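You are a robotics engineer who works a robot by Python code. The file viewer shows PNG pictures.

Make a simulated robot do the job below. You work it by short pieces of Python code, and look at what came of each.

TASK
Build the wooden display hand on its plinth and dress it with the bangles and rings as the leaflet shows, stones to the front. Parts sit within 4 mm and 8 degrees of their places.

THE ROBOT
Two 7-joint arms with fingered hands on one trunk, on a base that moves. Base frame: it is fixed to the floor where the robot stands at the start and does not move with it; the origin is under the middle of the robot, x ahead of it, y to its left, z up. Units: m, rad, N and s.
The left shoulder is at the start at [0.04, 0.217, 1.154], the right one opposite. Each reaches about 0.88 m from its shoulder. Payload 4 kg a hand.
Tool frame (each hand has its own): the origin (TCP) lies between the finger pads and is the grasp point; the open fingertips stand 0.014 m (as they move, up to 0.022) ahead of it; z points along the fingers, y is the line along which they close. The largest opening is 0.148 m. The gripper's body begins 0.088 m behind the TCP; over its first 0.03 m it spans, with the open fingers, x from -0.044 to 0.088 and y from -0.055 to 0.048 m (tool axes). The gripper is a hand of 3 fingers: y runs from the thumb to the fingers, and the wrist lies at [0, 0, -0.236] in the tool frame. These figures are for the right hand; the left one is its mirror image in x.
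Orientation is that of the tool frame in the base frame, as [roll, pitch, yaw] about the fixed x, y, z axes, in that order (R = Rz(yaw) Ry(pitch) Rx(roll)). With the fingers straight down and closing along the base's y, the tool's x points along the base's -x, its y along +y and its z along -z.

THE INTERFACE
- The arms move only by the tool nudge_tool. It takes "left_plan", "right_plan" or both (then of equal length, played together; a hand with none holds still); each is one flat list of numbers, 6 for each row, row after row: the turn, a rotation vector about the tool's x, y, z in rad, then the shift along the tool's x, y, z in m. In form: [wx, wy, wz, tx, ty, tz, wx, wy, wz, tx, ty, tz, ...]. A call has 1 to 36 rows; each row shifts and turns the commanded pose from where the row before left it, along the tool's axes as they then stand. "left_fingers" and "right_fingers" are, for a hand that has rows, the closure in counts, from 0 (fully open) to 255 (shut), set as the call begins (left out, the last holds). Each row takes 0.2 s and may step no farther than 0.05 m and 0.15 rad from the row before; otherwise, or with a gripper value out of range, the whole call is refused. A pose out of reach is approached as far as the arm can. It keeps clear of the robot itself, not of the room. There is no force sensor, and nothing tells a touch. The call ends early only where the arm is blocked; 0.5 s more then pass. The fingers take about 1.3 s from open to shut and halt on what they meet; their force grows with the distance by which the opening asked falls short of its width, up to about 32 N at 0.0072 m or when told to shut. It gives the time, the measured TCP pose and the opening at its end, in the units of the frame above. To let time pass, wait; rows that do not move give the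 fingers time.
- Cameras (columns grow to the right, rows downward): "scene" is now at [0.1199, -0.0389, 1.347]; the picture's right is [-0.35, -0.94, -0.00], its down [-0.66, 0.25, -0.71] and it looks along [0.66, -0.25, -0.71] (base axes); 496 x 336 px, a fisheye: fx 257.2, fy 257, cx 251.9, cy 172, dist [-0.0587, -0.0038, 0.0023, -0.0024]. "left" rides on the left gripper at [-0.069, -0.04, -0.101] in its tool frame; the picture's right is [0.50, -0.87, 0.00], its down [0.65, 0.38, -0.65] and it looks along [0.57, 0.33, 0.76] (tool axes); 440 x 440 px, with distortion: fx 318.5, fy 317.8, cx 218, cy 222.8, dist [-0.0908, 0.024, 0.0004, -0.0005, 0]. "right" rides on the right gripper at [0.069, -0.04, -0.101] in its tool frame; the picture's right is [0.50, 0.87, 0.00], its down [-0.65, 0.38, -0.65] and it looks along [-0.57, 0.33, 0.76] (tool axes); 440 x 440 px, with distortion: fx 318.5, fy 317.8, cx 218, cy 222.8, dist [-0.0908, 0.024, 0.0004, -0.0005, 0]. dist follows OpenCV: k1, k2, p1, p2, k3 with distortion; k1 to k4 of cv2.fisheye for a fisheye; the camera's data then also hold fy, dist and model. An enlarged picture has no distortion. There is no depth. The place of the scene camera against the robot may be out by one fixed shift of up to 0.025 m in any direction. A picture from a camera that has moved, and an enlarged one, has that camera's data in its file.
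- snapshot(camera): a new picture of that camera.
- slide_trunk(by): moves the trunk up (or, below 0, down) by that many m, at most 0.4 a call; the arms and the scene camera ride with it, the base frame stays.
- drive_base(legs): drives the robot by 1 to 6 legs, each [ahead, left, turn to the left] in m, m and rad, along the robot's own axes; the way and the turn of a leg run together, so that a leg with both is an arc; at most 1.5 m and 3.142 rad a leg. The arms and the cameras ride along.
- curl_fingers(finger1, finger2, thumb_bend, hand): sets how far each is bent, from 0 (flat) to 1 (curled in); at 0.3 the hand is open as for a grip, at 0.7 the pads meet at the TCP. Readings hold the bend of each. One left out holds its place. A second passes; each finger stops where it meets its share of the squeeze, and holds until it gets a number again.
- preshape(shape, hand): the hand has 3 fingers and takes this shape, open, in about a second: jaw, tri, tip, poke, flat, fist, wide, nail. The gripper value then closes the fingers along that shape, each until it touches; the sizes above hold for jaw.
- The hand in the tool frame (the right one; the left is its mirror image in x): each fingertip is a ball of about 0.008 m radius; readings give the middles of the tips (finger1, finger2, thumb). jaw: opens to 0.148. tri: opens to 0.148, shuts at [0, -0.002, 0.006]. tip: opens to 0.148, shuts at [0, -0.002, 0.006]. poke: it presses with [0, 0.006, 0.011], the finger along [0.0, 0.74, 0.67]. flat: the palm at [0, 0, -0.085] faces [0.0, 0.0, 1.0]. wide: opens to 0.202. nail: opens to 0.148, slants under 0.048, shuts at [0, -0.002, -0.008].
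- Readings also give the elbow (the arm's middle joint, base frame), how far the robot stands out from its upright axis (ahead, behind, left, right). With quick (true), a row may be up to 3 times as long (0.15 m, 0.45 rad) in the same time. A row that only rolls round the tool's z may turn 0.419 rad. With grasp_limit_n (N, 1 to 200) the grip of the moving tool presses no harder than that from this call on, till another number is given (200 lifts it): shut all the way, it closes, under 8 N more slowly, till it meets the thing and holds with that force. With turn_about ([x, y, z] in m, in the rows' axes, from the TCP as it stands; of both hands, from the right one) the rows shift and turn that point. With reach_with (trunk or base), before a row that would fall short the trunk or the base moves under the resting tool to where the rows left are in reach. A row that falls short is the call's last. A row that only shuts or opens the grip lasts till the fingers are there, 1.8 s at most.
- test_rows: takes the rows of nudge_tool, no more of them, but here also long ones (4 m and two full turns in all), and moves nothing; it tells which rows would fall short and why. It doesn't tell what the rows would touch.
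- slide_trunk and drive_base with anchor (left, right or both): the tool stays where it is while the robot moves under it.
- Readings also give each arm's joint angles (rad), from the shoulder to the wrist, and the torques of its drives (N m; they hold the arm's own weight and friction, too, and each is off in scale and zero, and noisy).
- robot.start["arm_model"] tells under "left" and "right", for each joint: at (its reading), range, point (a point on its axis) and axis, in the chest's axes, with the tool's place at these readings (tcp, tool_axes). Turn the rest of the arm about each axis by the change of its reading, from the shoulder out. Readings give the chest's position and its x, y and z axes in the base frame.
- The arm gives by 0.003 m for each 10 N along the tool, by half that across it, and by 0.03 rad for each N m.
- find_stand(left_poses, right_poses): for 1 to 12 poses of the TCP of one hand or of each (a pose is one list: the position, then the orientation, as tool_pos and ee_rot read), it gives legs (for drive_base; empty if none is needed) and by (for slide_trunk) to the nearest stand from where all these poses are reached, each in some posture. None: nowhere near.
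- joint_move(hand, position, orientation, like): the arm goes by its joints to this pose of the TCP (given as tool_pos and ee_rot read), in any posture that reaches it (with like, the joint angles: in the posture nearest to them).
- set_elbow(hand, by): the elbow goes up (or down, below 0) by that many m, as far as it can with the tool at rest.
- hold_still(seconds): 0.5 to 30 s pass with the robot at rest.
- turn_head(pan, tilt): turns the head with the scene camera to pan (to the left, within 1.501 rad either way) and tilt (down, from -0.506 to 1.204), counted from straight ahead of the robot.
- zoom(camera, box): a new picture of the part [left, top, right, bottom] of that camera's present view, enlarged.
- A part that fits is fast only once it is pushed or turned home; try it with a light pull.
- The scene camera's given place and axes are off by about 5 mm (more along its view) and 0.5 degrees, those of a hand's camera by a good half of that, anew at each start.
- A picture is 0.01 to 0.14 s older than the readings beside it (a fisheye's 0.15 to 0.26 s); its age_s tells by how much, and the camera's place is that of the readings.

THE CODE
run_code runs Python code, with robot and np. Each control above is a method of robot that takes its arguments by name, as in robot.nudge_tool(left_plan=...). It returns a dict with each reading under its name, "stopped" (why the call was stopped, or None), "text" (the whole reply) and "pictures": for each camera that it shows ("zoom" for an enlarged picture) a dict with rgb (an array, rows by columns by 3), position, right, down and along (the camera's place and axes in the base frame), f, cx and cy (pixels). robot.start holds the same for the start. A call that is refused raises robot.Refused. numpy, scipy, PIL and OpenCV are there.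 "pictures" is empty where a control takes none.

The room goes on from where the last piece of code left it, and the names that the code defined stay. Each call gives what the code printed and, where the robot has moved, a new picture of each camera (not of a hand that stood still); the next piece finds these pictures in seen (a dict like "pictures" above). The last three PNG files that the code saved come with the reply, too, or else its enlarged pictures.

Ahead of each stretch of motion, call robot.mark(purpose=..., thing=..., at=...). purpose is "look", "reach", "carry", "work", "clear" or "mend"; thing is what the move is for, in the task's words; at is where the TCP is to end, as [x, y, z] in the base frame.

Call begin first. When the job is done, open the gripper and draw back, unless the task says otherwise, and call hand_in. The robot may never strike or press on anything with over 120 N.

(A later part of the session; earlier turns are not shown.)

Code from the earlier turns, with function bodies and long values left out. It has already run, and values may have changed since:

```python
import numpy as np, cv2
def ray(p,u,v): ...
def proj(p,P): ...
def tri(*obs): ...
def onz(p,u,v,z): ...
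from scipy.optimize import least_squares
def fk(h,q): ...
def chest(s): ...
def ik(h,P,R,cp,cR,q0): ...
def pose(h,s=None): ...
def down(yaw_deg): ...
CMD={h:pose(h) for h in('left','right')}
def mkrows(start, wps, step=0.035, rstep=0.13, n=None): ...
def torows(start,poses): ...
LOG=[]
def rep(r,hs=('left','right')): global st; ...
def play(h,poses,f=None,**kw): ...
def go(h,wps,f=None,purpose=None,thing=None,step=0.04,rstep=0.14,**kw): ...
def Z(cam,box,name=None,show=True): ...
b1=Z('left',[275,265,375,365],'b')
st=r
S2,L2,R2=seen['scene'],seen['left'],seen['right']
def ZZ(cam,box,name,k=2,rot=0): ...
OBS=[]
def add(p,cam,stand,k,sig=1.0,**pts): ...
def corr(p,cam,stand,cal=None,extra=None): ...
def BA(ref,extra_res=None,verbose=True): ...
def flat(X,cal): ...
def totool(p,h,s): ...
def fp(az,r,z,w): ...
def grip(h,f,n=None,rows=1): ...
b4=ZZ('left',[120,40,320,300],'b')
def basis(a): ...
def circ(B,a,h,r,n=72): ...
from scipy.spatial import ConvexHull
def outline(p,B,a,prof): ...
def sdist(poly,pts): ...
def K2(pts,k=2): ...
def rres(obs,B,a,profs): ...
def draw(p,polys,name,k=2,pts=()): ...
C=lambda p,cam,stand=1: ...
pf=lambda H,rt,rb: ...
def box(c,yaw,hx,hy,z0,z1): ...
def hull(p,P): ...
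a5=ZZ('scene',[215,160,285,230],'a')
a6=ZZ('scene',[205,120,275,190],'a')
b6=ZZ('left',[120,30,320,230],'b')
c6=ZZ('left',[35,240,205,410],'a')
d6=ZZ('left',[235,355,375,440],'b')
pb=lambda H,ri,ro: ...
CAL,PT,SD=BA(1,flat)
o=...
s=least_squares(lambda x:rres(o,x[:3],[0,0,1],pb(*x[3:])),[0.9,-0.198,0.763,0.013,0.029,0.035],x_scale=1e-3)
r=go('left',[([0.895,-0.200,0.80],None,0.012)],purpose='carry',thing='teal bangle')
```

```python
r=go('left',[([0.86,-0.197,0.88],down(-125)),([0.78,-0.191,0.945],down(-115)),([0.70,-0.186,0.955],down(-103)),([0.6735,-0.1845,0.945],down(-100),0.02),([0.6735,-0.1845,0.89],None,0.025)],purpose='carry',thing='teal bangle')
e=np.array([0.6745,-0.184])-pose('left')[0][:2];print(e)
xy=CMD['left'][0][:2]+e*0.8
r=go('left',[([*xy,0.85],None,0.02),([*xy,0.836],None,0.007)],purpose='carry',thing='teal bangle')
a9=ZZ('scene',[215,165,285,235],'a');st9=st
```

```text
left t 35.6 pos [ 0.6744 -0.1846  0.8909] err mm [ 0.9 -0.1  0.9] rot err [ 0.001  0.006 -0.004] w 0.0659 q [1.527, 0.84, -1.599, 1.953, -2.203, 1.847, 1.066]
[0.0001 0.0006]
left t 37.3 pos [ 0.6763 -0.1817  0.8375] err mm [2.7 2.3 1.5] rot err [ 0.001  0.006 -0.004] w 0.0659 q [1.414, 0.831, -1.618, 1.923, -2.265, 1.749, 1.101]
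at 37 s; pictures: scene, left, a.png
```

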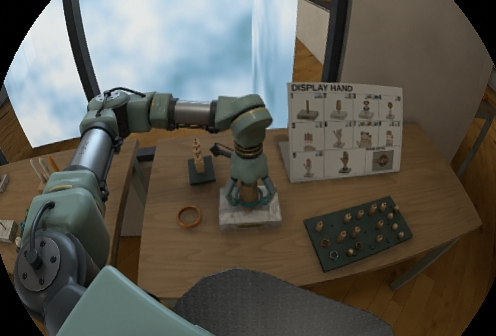

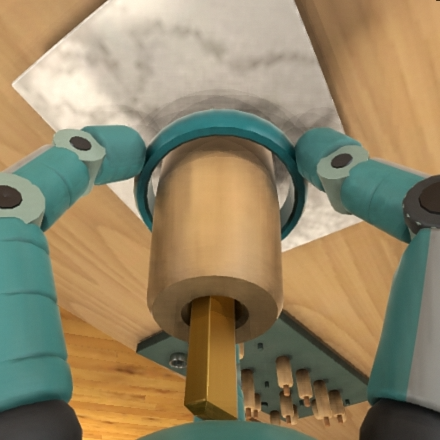

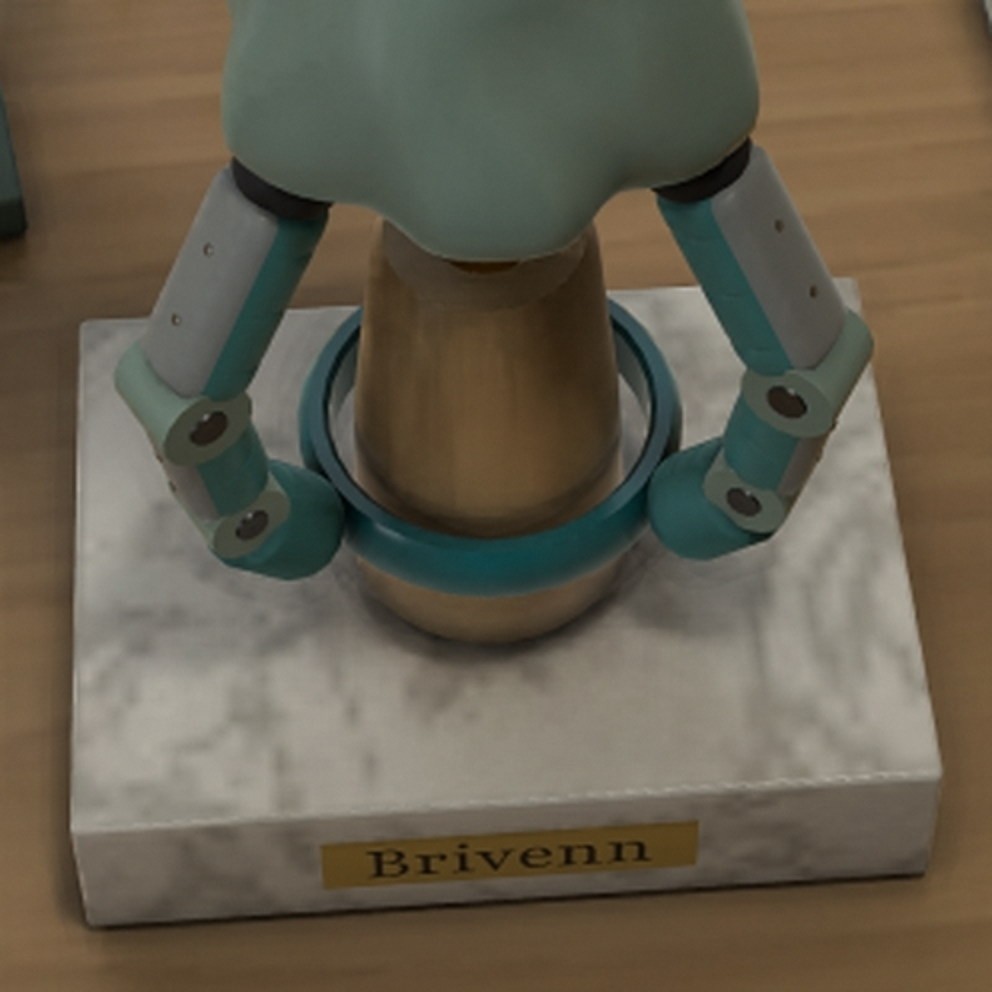

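```python
for h,f,c,r in LOG:
    P,R=pose(h,r);cp,cR=chest(r);p,rr,_=fk(h,np.array(r[h+'_joint angles']))
    print(r['time_s'],'err',np.round((P-c[0])*1e3,1),'meas-fk',np.round((P-(cR@p+cp))*1e3,1),'chest',cp,np.round(cR[:2,2]*1e3,1),r['robot x, y, heading'],r['right_tool_pos'],r['trunk travel left (down, up)'][1])
b9=ZZ('left',[0,0,360,360],'b')
print(proj(C(b9,'left'),[PT[n] for n in('pFL','pBR','rod','M2','M3')])*2+.5)
print(proj(C(a9,'scene'),[PT[n] for n in('pFL','pFR','pBL','pBR')])*2+.5)
```

```text
5.3 err [-1.   0.7  0.2] meas-fk [ 4.2 -2.8 -1.8] chest [ 0.003  -0.0006  1.1548] [ 3.2 -0.7] [-0.0005, 0.0006, -0.004] [0.3013, -0.4105, 1.0647] 0.181
11.8 err [ 0.6 -0.7  1.5] meas-fk [ 0.7 -5.1 -3.4] chest [ 0.1788 -0.0614  1.1568] [ 1.7 -2.7] [0.1737, -0.0584, -0.712] [0.1358, -0.5676, 1.0633] 0.179
13.0 err [ 0.5 -0.2  0.8] meas-fk [ 0.8 -4.8 -3.8] chest [ 0.1789 -0.0614  1.1568] [ 1.8 -2.7] [0.1737, -0.0584, -0.712] [0.136, -0.5677, 1.0633] 0.179
15.1 err [ 0.6 -0.2  0.6] meas-fk [ 0.8 -4.8 -4. ] chest [ 0.179  -0.0615  1.1568] [ 1.9 -2.8] [0.1737, -0.0584, -0.712] [0.136, -0.5678, 1.0632] 0.179
17.5 err [1.8 1.9 0.6] meas-fk [ 1.8 -4.3 -4.6] chest [ 0.1794 -0.0614  1.1568] [ 2.3 -2.6] [0.1737, -0.0584, -0.712] [0.1362, -0.5674, 1.0634] 0.179
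18.5 err [1.5 1.6 0.3] meas-fk [ 1.7 -4.9 -4.4] chest [ 0.1793 -0.0614  1.1568] [ 2.2 -2.7] [0.1737, -0.0584, -0.712] [0.1361, -0.5674, 1.0633] 0.179
20.2 err [0.4 0.6 1.4] meas-fk [ 0.7 -5.7 -3.1] chest [ 0.1794 -0.0614  1.1568] [ 2.3 -2.7] [0.1737, -0.0584, -0.712] [0.1362, -0.5675, 1.0634] 0.179
22.3 err [ 1.  -0.2  3.7] meas-fk [ 1.1 -5.1 -0.8] chest [ 0.1791 -0.0618  1.163 ] [ 2.1 -2.7] [0.1737, -0.0584, -0.712] [0.1361, -0.5674, 1.0634] 0.179
24.0 err [1.2 1.6 0. ] meas-fk [ 0.9 -3.2 -3.2] chest [ 0.179  -0.0618  1.163 ] [ 2.1 -2.7] [0.1737, -0.0584, -0.712] [0.1361, -0.5675, 1.0634] 0.172
26.6 err [3.  0.1 0.6] meas-fk [ 1.7 -3.9 -2.7] chest [ 0.1795 -0.0622  1.163 ] [ 2.5 -3. ] [0.1737, -0.0584, -0.712] [0.1361, -0.5673, 1.0634] 0.18
28.0 err [ 2.2 -0.4  0.8] meas-fk [ 3.  -3.5 -1.5] chest [ 0.1791 -0.0626  1.1551] [ 2.6 -3. ] [0.1737, -0.0584, -0.712] [0.1363, -0.5675, 1.0634] 0.18
29.2 err [ 2.  -0.7  1.4] meas-fk [ 1.4 -4.5 -2.2] chest [ 0.179  -0.0626  1.1551] [ 2.5 -3. ] [0.1737, -0.0584, -0.712] [0.1362, -0.5675, 1.0634] 0.18
30.5 err [ 1.7 -0.5  1.5] meas-fk [ 2.2 -3.9 -1.9] chest [ 0.1791 -0.0626  1.1551] [ 2.6 -3. ] [0.1737, -0.0584, -0.712] [0.1362, -0.5675, 1.0634] 0.18
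31.5 err [0.8 0.  0.5] meas-fk [ 1.6 -3.6 -3.1] chest [ 0.179  -0.0626  1.1551] [ 2.5 -3. ] [0.1737, -0.0584, -0.712] [0.1362, -0.5675, 1.0634] 0.18
35.6 err [ 0.9 -0.1  0.9] meas-fk [ 1.8 -4.6 -2.5] chest [ 0.1786 -0.0622  1.1551] [ 2.1 -2.7] [0.1737, -0.0584, -0.712] [0.1361, -0.5675, 1.0633] 0.18
37.3 err [2.7 2.3 1.5] meas-fk [ 2.7 -1.7 -2.4] chest [ 0.1786 -0.0622  1.1551] [ 2.1 -2.7] [0.1737, -0.0584, -0.712] [0.1361, -0.5675, 1.0634] 0.18
[[  32.4079  209.7799]
 [ 901.0584  534.1997]
 [ 523.2937 1011.2927]
 [ 697.5994  953.1083]
 [ 746.8961  981.7419]]
[[ 69.9987 827.6405]
 [938.8529 772.2522]
 [ 81.4049 321.5065]
 [853.0924 276.4388]]
at 37 s; pictures: b.png
```

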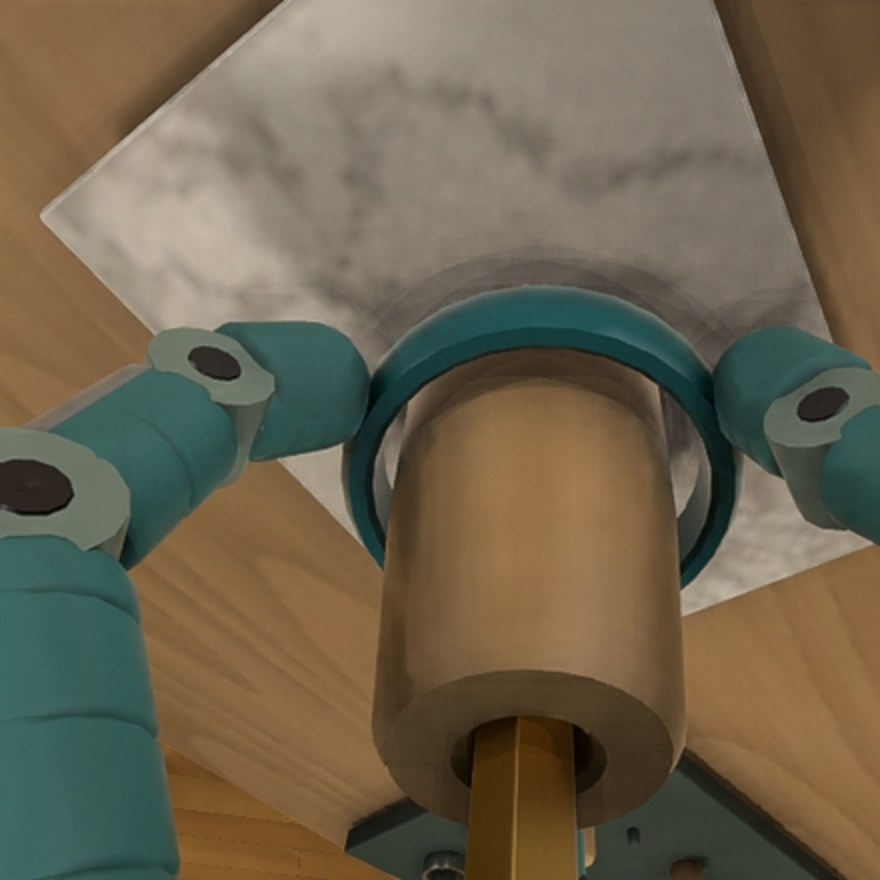

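```python
r=go('left',[([xy[0]-0.0015,xy[1],0.8335],None)],purpose='carry',thing='teal bangle')
robot.mark(purpose='clear',thing='teal bangle',at=[float(x) for x in CMD['left'][0]])
r=grip('left',105)
b10=ZZ('left',[60,40,360,340],'b')
p=corr(S2,'scene',1);print(onz(p,189,215,0.776))
```

```text
left t 37.9 pos [ 0.6739 -0.1827  0.8355] err mm [1.8 1.3 2. ] rot err [ 0.001  0.006 -0.004] w 0.0659 q [1.407, 0.831, -1.618, 1.929, -2.271, 1.745, 1.107]
left t 39.1 pos [ 0.6738 -0.1828  0.8356] err mm [1.7 1.2 2.1] rot err [ 0.001  0.006 -0.004] w 0.0857 q [1.407, 0.831, -1.618, 1.929, -2.271, 1.745, 1.107]
tips [[-0.0438, 0.0253, 0.0063], [0.0441, 0.025, 0.0058], [-0.0005, -0.051, 0.0059]]
[ 0.6871 -0.0155  0.776 ]
at 39 s; pictures: scene, left, b.png
```

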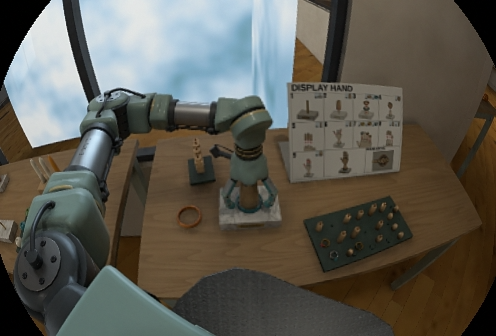

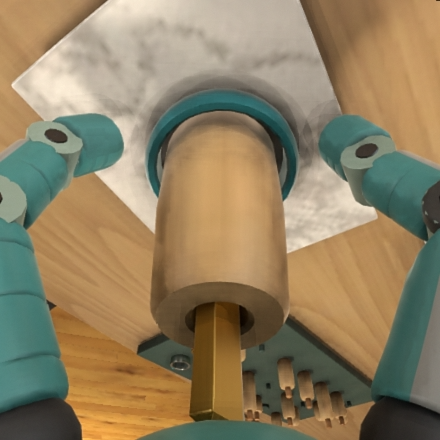

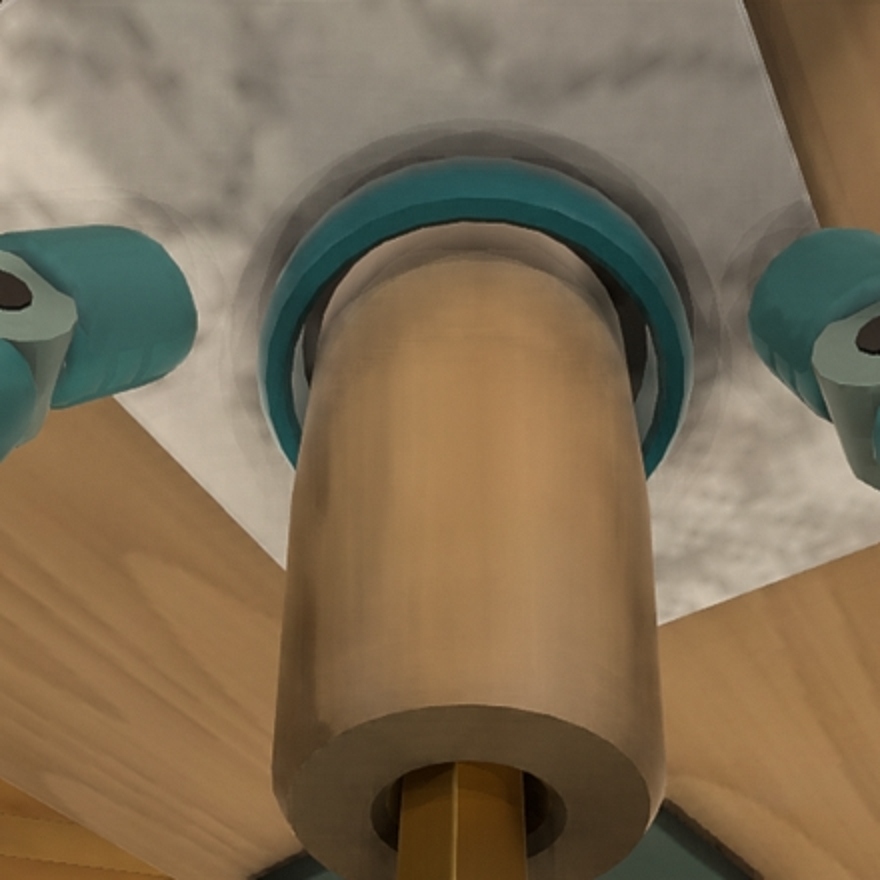

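```python
a10=ZZ('scene',[168,195,210,237],'a')
p=C(a10,'scene');hsv=cv2.cvtColor(p['rgb'],cv2.COLOR_RGB2HSV);rgb=p['rgb'].astype(float)
m=((rgb[...,0]>1.75*rgb[...,1])&(rgb[...,0]>70)).astype('uint8');m=cv2.morphologyEx(m,cv2.MORPH_OPEN,np.ones((3,3)))
pts=np.argwhere(m)[:,::-1].astype(float);pts=pts[ConvexHull(pts).vertices]
s=least_squares(lambda x:rres([(p,'out',pts)],[x[0],x[1],0.763],[0,0,1],pb(0.0133,0.03,x[2])),[0.687,-0.015,0.036],x_scale=1e-3,loss='soft_l1');print(s.x,s.fun.std())
OR=s.x[:2]
draw(p,[outline(p,[*OR,0.763],[0,0,1],pb(0.0133,0.03,s.x[2])['out'])],'a')
x0=CMD['left'][0][:2];oc=OR-[0.0013,0.0005]
r=go('left',[([*x0,0.935],None),([0.677,-0.14,0.95],None),([0.683,-0.06,0.90],None),([*oc,0.83],None),([*oc,0.80],None,0.015)],f=100,purpose='reach',thing='orange bangle')
```

```text
[ 0.6839 -0.0154  0.0344] 1.3034294696911772
left t 42.3 pos [ 0.6825 -0.0171  0.8018] err mm [-0.1 -1.2  1.8] rot err [-0.     0.004 -0.004] w 0.0894 q [1.293, 1.288, -1.669, 2.162, -2.307, 1.564, 0.99]
at 42 s; pictures: scene, left, a.png
```

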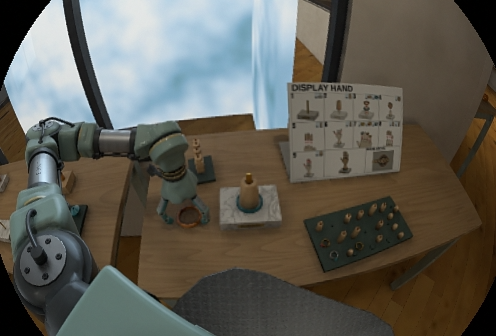

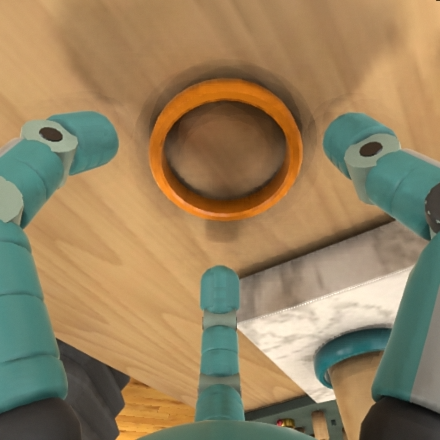

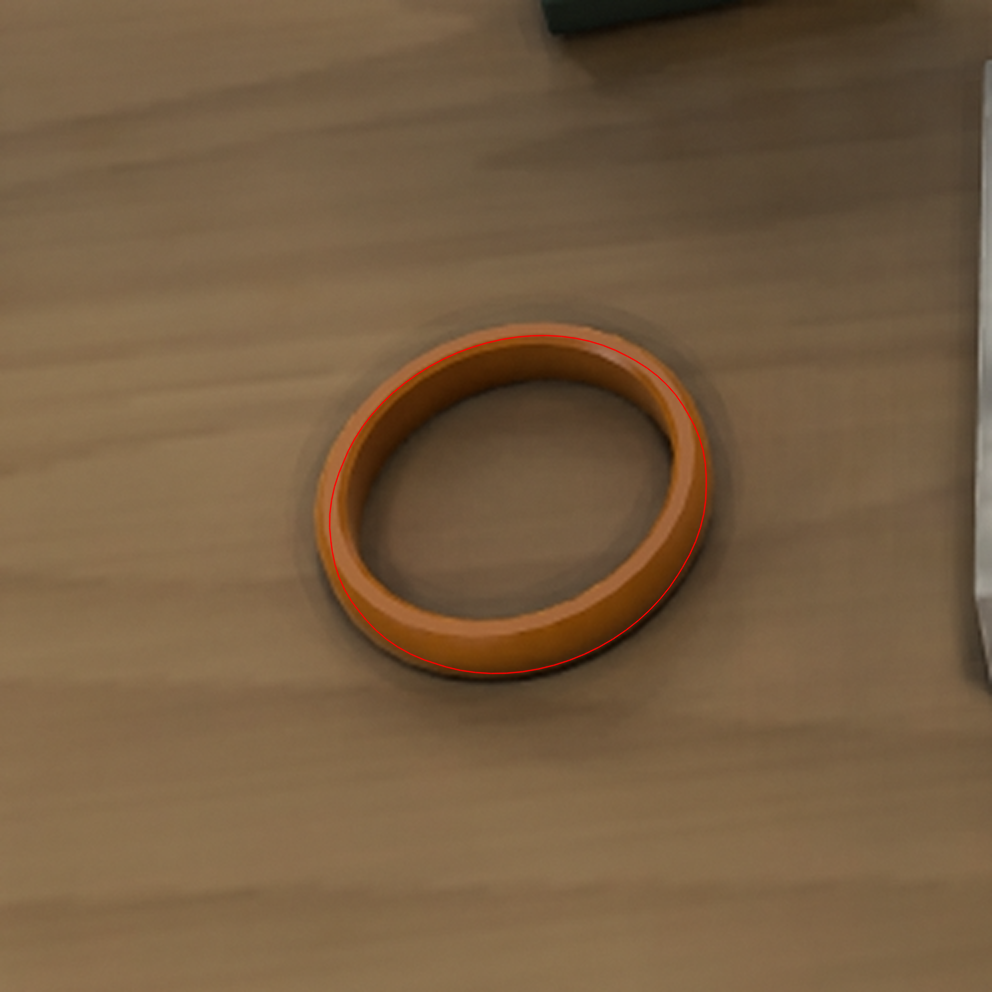

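```python
p=C(seen['left'],'left')
s=least_squares(lambda x:rres([(p,'out',np.array([(149,155),(302.5,155),(226,78),(226,221.)]))],[x[0],x[1],0.763],[0,0,1],pb(0.0133,0.03,x[2])),[0.687,-0.015,0.036],x_scale=1e-3);print(s.x,s.fun)
d=s.x[:2]-pose('left')[0][:2];print(d)
oc=CMD['left'][0][:2]+d
r=go('left',[([*oc,0.785],None,0.015),([*oc,0.776],None,0.005)],purpose='reach',thing='orange bangle')
r=grip('left',255,10)
r=go('left',[([*oc,0.80],None,0.012)],purpose='carry',thing='orange bangle');print(st['left_fingertips'])
```

```text
[ 0.6884 -0.0141  0.0358] [-0.0193 -0.019   0.019   0.025 ]
[0.0059 0.003 ]
left t 43.6 pos [ 0.6879 -0.0116  0.7774] err mm [-0.6  1.3  1.4] rot err [-0.     0.004 -0.004] w 0.0894 q [1.286, 1.274, -1.737, 2.11, -2.306, 1.473, 1.005]
left t 45.4 pos [ 0.6881 -0.0112  0.777 ] err mm [-0.4  1.7  1. ] rot err [-0.     0.004 -0.004] w 0.066 q [1.286, 1.274, -1.737, 2.11, -2.306, 1.471, 1.005]
tips [[-0.0353, 0.0194, 0.005], [0.0364, 0.0208, 0.0059], [0.0001, -0.0401, 0.0058]]
left t 46.4 pos [ 0.6901 -0.0108  0.7998] err mm [ 1.6  2.1 -0.2] rot err [-0.003 -0.001 -0.004] w 0.0654 q [1.333, 1.295, -1.714, 2.142, -2.286, 1.538, 0.974]
[[-0.0353, 0.0194, 0.005], [0.0364, 0.0208, 0.0059], [0.0001, -0.0401, 0.0058]]
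at 46 s; pictures: scene, left
```

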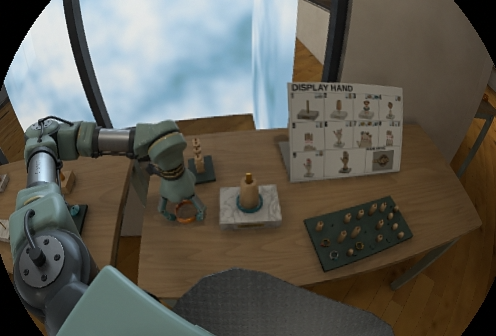

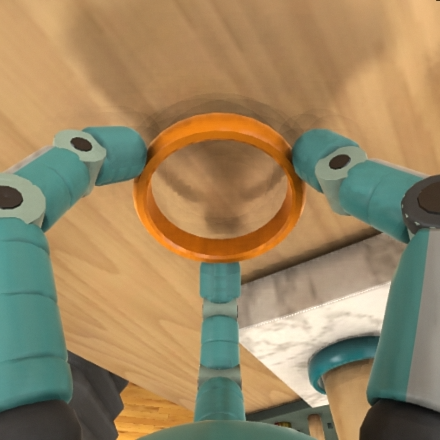

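```python
r=go('left',[([0.686,-0.04,0.88],None),([0.680,-0.10,0.945],None),([0.674,-0.165,0.955],None),([0.6725,-0.1843,0.945],None,0.02),([0.6725,-0.1843,0.85],None,0.024),([0.6725,-0.1843,0.8335],None,0.008)],purpose='carry',thing='orange bangle')
a11=ZZ('scene',[215,165,285,235],'a');st11=st
```

```text
left t 50.2 pos [ 0.6731 -0.1818  0.8357] err mm [0.6 2.5 2.2] rot err [-0.003  0.001 -0.004] w 0.0653 q [1.367, 0.831, -1.585, 1.927, -2.304, 1.761, 1.098]
at 50 s; pictures: scene, left, a.png
```

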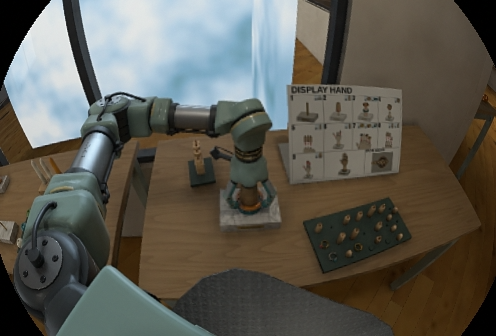

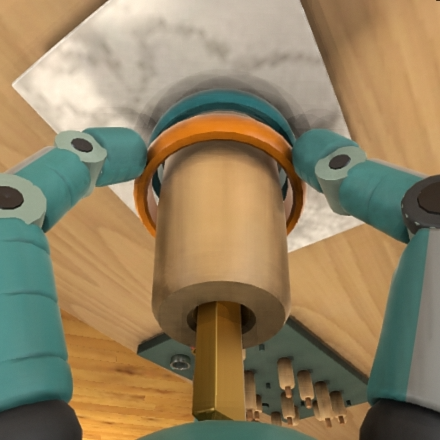

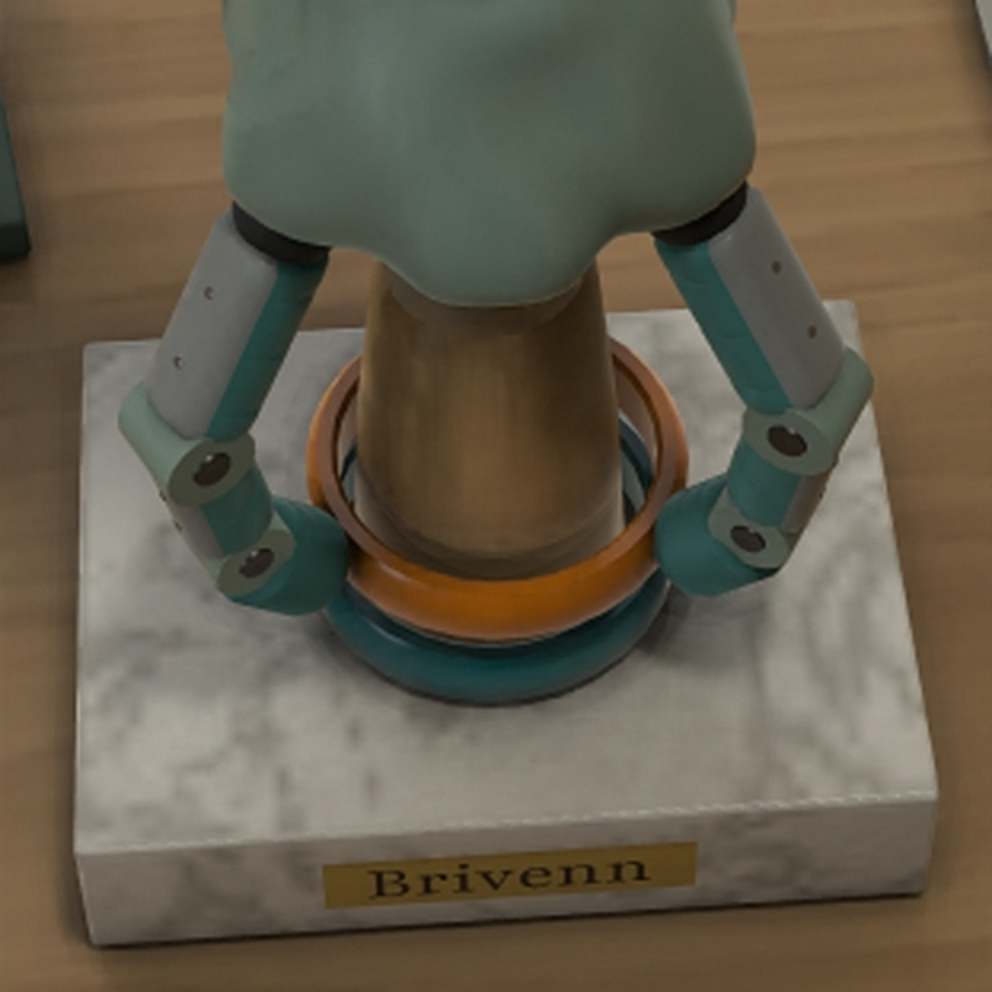

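```python
r=go('left',[([0.6735,-0.184,0.8325],None)],purpose='carry',thing='orange bangle')
robot.mark(purpose='clear',thing='orange bangle',at=[float(x) for x in CMD['left'][0]])
r=grip('left',105)
a12=ZZ('scene',[215,165,285,235],'a')
c12=ZZ('scene',[175,130,230,190],'c')
```

```text
left t 50.6 pos [ 0.6742 -0.1827  0.8342] err mm [0.7 1.3 1.7] rot err [-0.003 -0.001 -0.004] w 0.0653 q [1.365, 0.831, -1.585, 1.923, -2.306, 1.758, 1.098]
left t 51.9 pos [ 0.6742 -0.1828  0.8342] err mm [0.7 1.2 1.7] rot err [-0.003 -0.001 -0.004] w 0.0865 q [1.365, 0.831, -1.585, 1.923, -2.306, 1.758, 1.096]
tips [[-0.0439, 0.0262, 0.0054], [0.0442, 0.025, 0.0056], [0.0001, -0.0516, 0.006]]
at 52 s; pictures: scene, left, a.png, c.png
```

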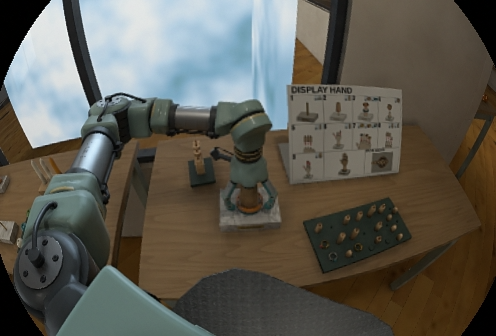

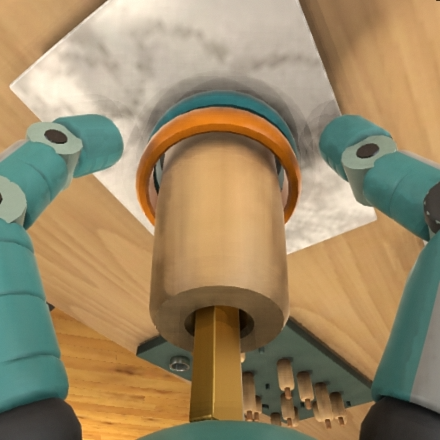

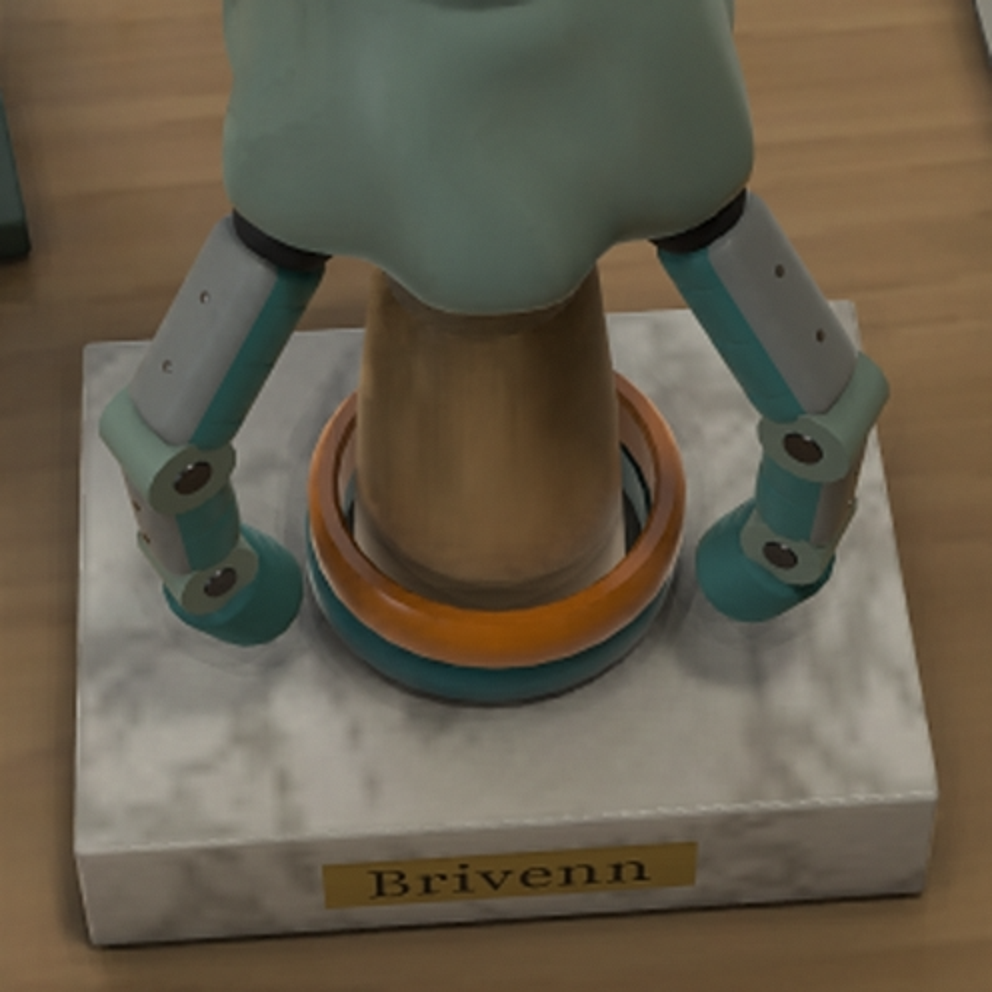

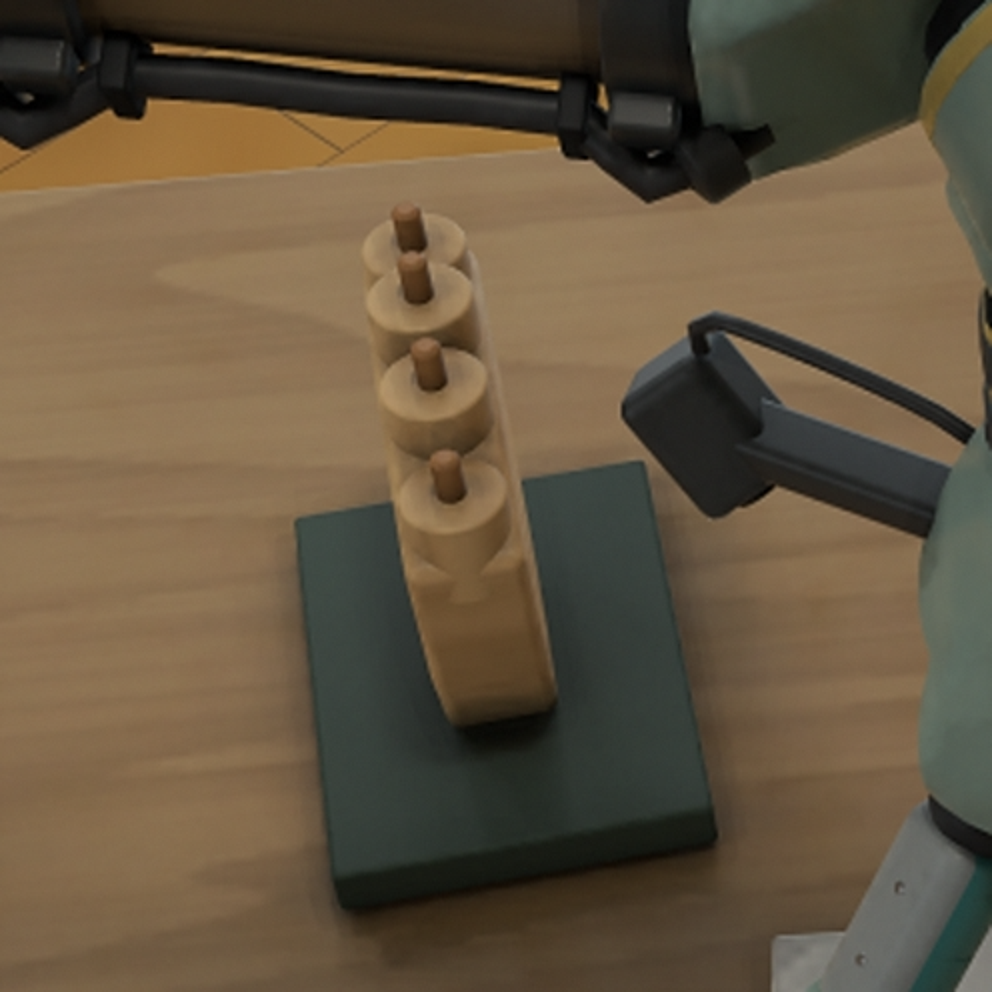

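```python
add(c12,'scene',1,2,0.7,p1=(406,209),p2=(413,258),p3=(426,344),p4=(445,457),sFL=(334,877),sFR=(714,807),sBL=(295,521),sBR=(643,461))
add(b1,'left',0,1,2.0,sFL=(194,58),sBL=(362,135),sFR=(89,150))
x0=CMD['left'][0][:2]
r=go('left',[([*x0,0.935],None),([0.71,-0.16,0.96],down(-115)),([0.80,-0.095,0.955],down(-155)),([0.856,-0.062,0.915],down(-179))],f=115,purpose='reach',thing='palm')
st13=st
a13=ZZ('left',[100,30,340,270],'a')
c13=ZZ('scene',[175,115,245,190],'c')
```

```text
left t 55.6 pos [ 0.8568 -0.0605  0.9157] err mm [0.8 1.5 0.7] rot err [-0.006  0.001 -0.002] w 0.0802 q [1.707, 1.061, -1.812, 1.456, -2.026, 1.745, -0.997]
at 56 s; pictures: scene, left, a.png, c.png
```

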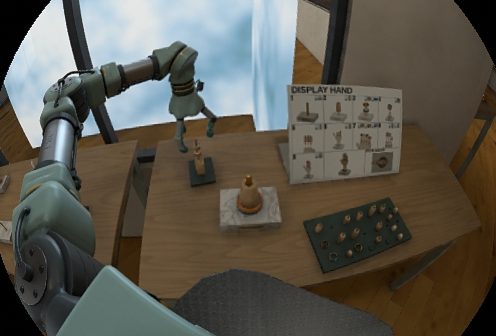

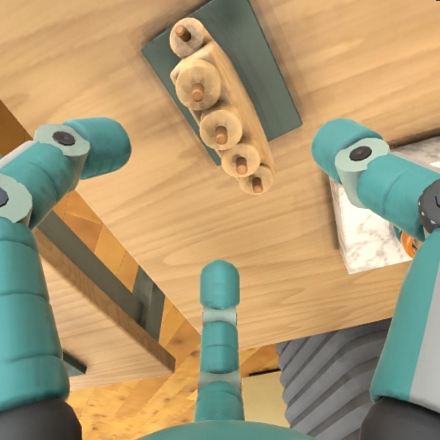

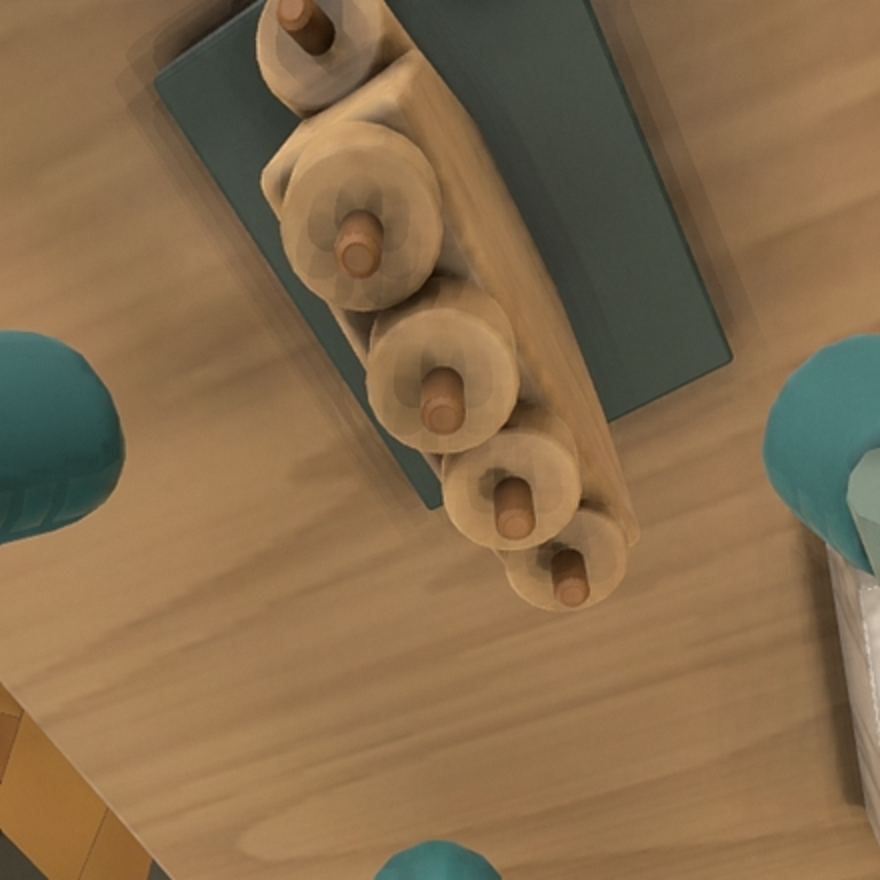

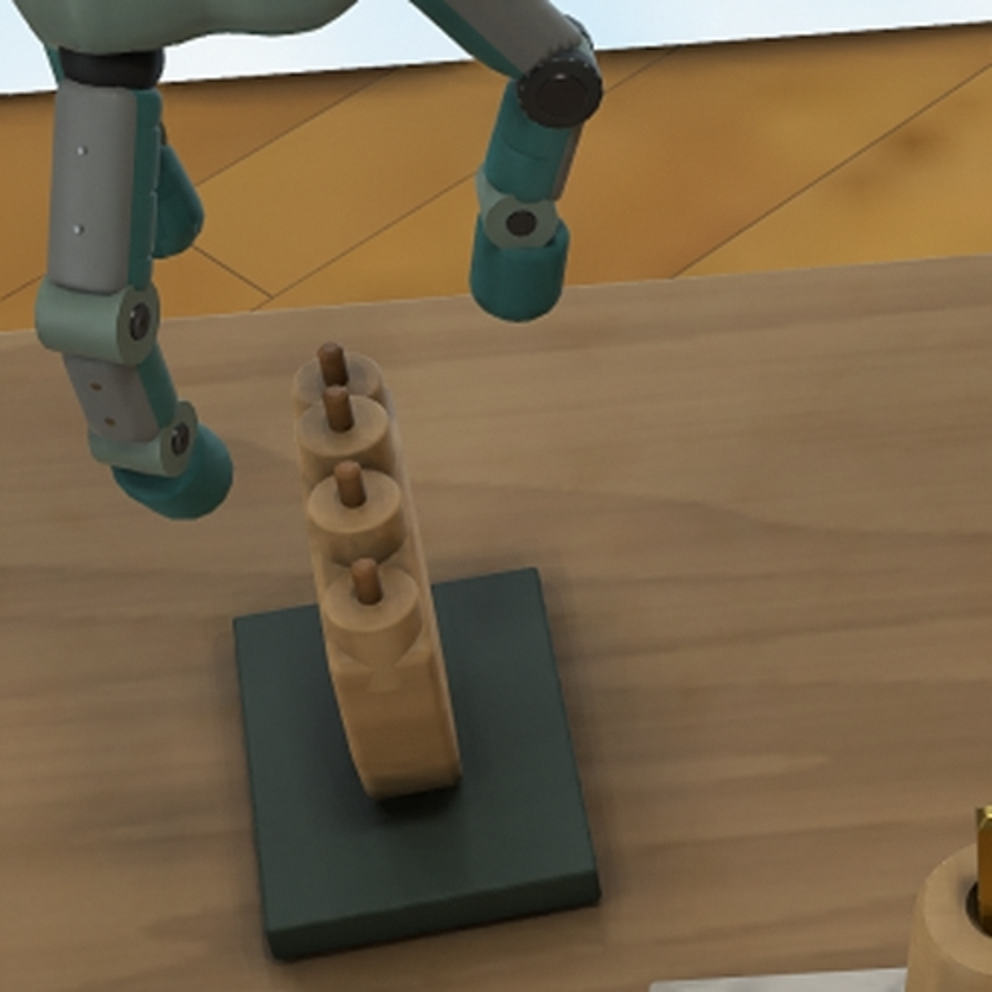

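```python
b13=ZZ('left',[150,0,230,80],'a')
d13=ZZ('left',[315,150,435,280],'b')
e13=ZZ('scene',[215,165,285,235],'c')
```

```text
at 56 s; pictures: a.png, b.png, c.png
```

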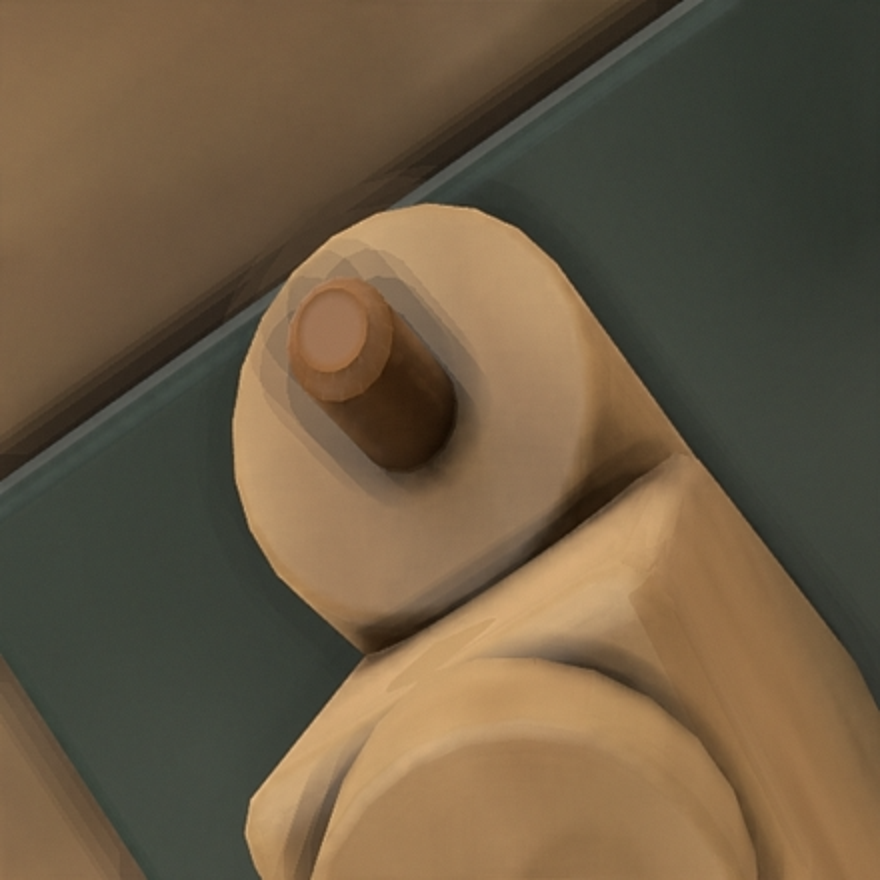

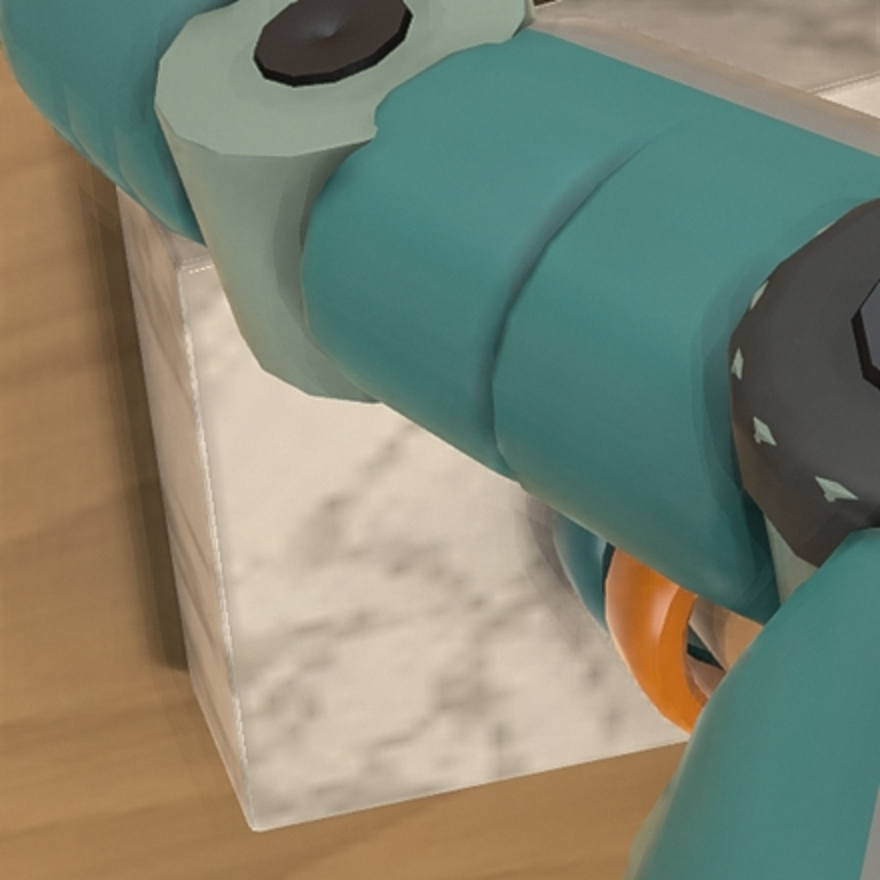

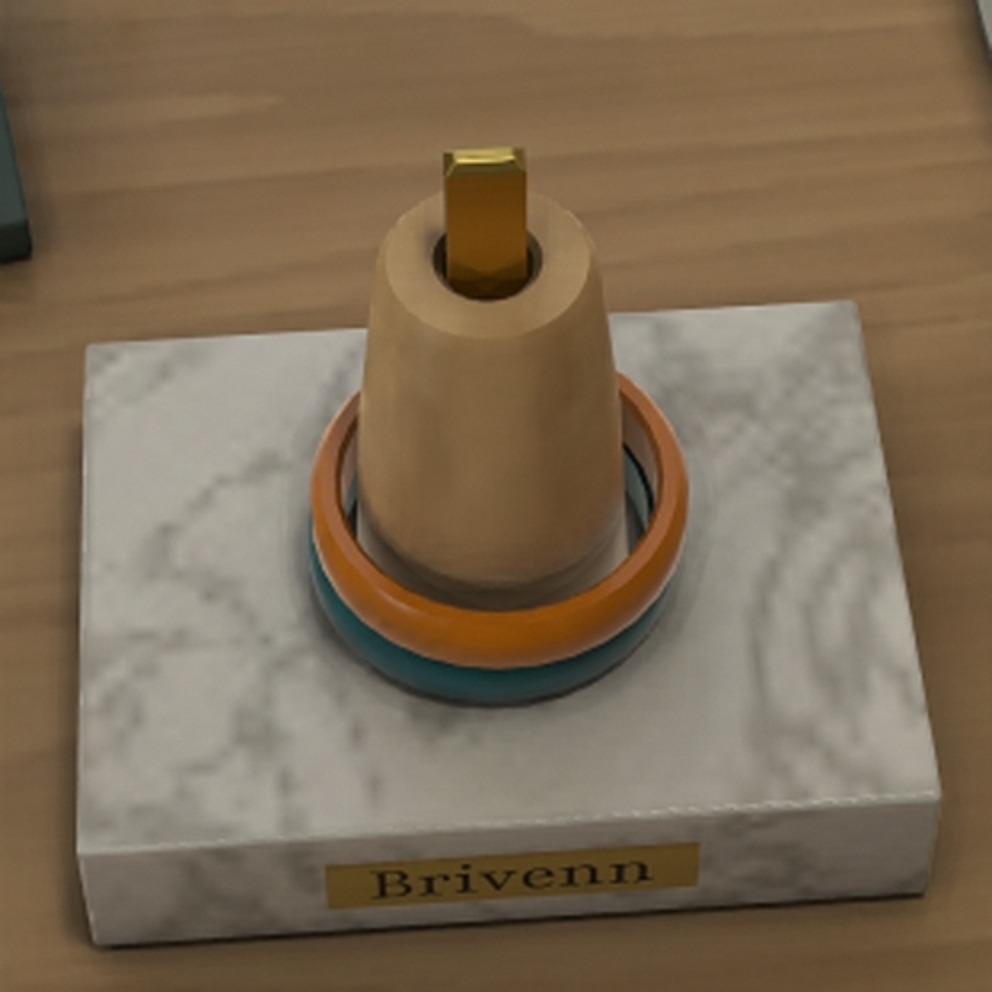

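```python
add(a13,'left',1,2,1.0,p1=(356,258),p2=(441,419),p3=(517,525),p4=(573,594),sBL=(154,80),sFR=(734,358),sFL=(430,511))
add(c13,'scene',1,2,0.7,p1=(330,347),p2=(336,391),p3=(347,466),p4=(364,563),sFL=(269,930),sFR=(597,869),sBL=(234,619),sBR=(538,568))
add(d13,'left',1,2,1.5,pBL=(182,267),pFL=(253,832))
add(e13,'scene',1,2,0.8,rod=(484,153),pBL=(87,345),pBR=(854,300),pFL=(77,855),pFR=(939,793))
add(b9,'left',1,2,1.0,pFL=(41,216))
OBS[:]=[o for o in OBS if not(o[0] is d6 and o[3]=='d2')]
import inspect
def BA(ref,extra_res=None,verbose=True):
    from collections import defaultdict
    cnt=defaultdict(set)
    vk=lambda o:(o[1],o[2],tuple(np.round(o[0]['position'],4)),tuple(np.round(o[0]['along'],4)))
    for o in OBS:cnt[o[3]].add(vk(o))
    obs=[o for o in OBS if len(cnt[o[3]])>1];names=sorted({o[3] for o in obs});views=sorted({vk(o) for o in obs});stands=sorted({o[2] for o in obs}-{ref})
    X0=np.array([tri(*[(corr(o[0],o[1],o[2]),o[4],o[5]) for o in obs if o[3]==n])[0] if n not in PT else PT[n] for n in names])
    nc=21+3*len(stands);nvw=6*len(views)
    sig=np.r_[[.004,.004,.007,.009,.009,.009],[.0025]*2,.0035,[.005]*3,[.0025]*2,.0035,[.005]*3,[.012]*3,[.004,.004,.006]*len(stands),np.concatenate([[.0003]*3+[.0006]*3 if v[0]=='scene' else [.0008]*3+[.0015]*3 for v in views])]
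    nrm=[]
    for o in obs:
        _,d=ray(o[0],o[4],o[5]);Rm=np.stack([o[0]['right'],o[0]['down'],o[0]['along']],1);c=np.linalg.solve(Rm,d);nrm.append(c[:2]/c[2])
    nrm=np.array(nrm);w=np.array([o[0]['f']/o[6] for o in obs]);vi=np.array([views.index(vk(o)) for o in obs]);ni=np.array([names.index(o[3]) for o in obs])
    vp=[next(o for o in obs if vk(o)==v) for v in views]
    def unpack(x):
        y=x[:nc+nvw]*sig
        return dict(scene=y[:6],left=y[6:12],right=y[12:18],shift=y[18:21],st={s:y[21+3*i:24+3*i] for i,s in enumerate(stands)}),y[nc:].reshape(-1,6),X0+x[nc+nvw:].reshape(-1,3)*1e-3
    cache={}
    def f(x):
        cal,ex,X=unpack(x);key=x[:nc].tobytes();cs=[]
        for i,(o,e) in enumerate(zip(vp,ex)):
            k=(key,i,e.tobytes())
            if k not in cache:cache[k]=corr({a:o[0][a] for a in('position','right','down','along')},o[1],o[2],cal,e)
            cs.append(cache[k])
        Pp=np.array([c['position'] for c in cs])[vi];Rr=np.array([[c['right'],c['down'],c['along']] for c in cs])[vi]
        Cc=np.einsum('nij,nj->ni',Rr,X[ni]-Pp);r=((Cc[:,:2]/Cc[:,2:]-nrm)*w[:,None]).ravel()
        e=[] if extra_res is None else extra_res(dict(zip(names,X)),cal)
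        return np.r_[r,x[:nc+nvw],e]
    s=least_squares(f,np.zeros(nc+nvw+X0.size),loss='soft_l1',f_scale=2.,max_nfev=25)
    cal,ex,X=unpack(s.x);r=s.fun[:2*len(obs)].reshape(-1,2)
    cov=np.linalg.pinv(s.jac.T@s.jac);sd=np.sqrt(np.diag(cov))
    global VEX;VEX=dict(zip(views,ex))
    if verbose:
        print('rms',r.std(),'bad',[(o[1],o[2],o[3],np.round(e,1)) for o,e in zip(obs,r) if np.abs(e).max()>2.5])
        for k in cal:print(k,cal[k])
        print('sd',(sd[:21]*sig[:21]))
        print('view z-scores',np.round(np.abs(s.x[nc:nc+nvw]).reshape(-1,6).max(1),1))
    return cal,dict(zip(names,X)),dict(zip(names,sd[nc+nvw:].reshape(-1,3)))
def flat(X,cal):
    e=[]
    for g in (['M1','M2','M3','M4','M5'],['L1','L2','L3'],['pFL','pFR','pBL','pBR','rodFL'],['d1','d2','d3'],['rg','rs','rr'],['sFL','sFR','sBL']):
        z=np.array([X[n][2] for n in g]);e+=list((z-z.mean())/0.0004)
    e.append((X['rodFL'][2]-0.7985)/0.001)
    return e
CAL,PT,SD=BA(1,flat)
for n in ('fore','rod','rodFL','L1','tNR','pFL','p1','p2','p3','p4','sFL','sFR','sBL','sBR'):print(n,PT[n],np.round(SD[n],1))
def CV(p,cam,stand=1):
    k=(cam,stand,tuple(np.round(p['position'],4)),tuple(np.round(p['along'],4)));return corr(p,cam,stand,None,VEX.get(k))
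d=PT['p1']-PT['p4'];print('palm dir',np.degrees(np.arctan2(d[1],d[0])),np.linalg.norm(d[:2])/3);d=PT['sBL']-PT['sFL'];print(np.degrees(np.arctan2(d[1],d[0])),(PT['sBL']+PT['sFR'])/2,(PT['p1']+PT['p2']+PT['p3']+PT['p4'])/4)
print(VEX[('left',1,tuple(np.round(a13['position'],4)),tuple(np.round(a13['along'],4)))])
```

```text
rms 0.6636647852606112 bad [('scene', 0, 'pFL', array([1.2, 3.2])), ('scene', 1, 'pFL', array([-0. , -2.6]))]
scene [ 0.004   0.0024 -0.0148  0.0014  0.0037  0.0058]
left [-0.0003  0.0012 -0.0018 -0.0009 -0.0026 -0.0057]
right [ 0.0012  0.0002  0.0005 -0.0028  0.0008  0.0024]
shift [-0.0025 -0.0007  0.0055]
st {0: array([-0.0002, -0.    ,  0.0016])}
sd [0.0018 0.0037 0.0043 0.0019 0.0021 0.0019 0.0009 0.001  0.0011 0.0015 0.002  0.002  0.0018 0.0016 0.002  0.0024 0.0025 0.0024 0.002  0.002  0.0057]
view z-scores [0.4 0.8 0.9 0.5 0.6 0.4 1.2 0.7 0.6 0.2 0.5 0.1 1.5 0.2 0.4 0.7 0.4]
fore [ 0.5284 -0.1588  0.8501] [0.9 0.9 1.1]
rod [ 0.6737 -0.1828  0.9157] [0.8 0.8 1.1]
rodFL [ 0.6719 -0.1755  0.7982] [0.8 0.8 0.9]
L1 [ 0.5089 -0.3867  0.8263] [1.  1.  1.1]
tNR [ 0.4424 -0.6272  0.7751] [1.4 1.6 1.4]
pFL [ 0.6267 -0.0942  0.7977] [0.9 0.8 1. ]
p1 [ 0.8892 -0.0658  0.8752] [0.9 0.9 1.1]
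p2 [ 0.8671 -0.0661  0.8802] [0.9 0.9 1.1]
p3 [ 0.8451 -0.0665  0.8762] [0.9 0.9 1.1]
p4 [ 0.8231 -0.0666  0.866 ] [0.9 0.9 1.1]
sFL [ 0.8011 -0.0273  0.7744] [0.9 0.9 1.2]
sFR [ 0.8022 -0.1067  0.7743] [0.8 0.8 1.1]
sBL [ 0.9103 -0.026   0.7742] [1.  1.  1.2]
sBR [ 0.6815 -0.1028  0.9886] [187.1   2.3 174.6]
palm dir 0.717739630217052 0.022030053941551195
0.6790499247974804 [ 0.8562 -0.0664  0.7743] [ 0.8561 -0.0662  0.8744]
[-0.0001 -0.0002 -0.0002 -0.0006 -0.0001  0.0001]
at 56 s; pictures: none, as the robot has not moved
```

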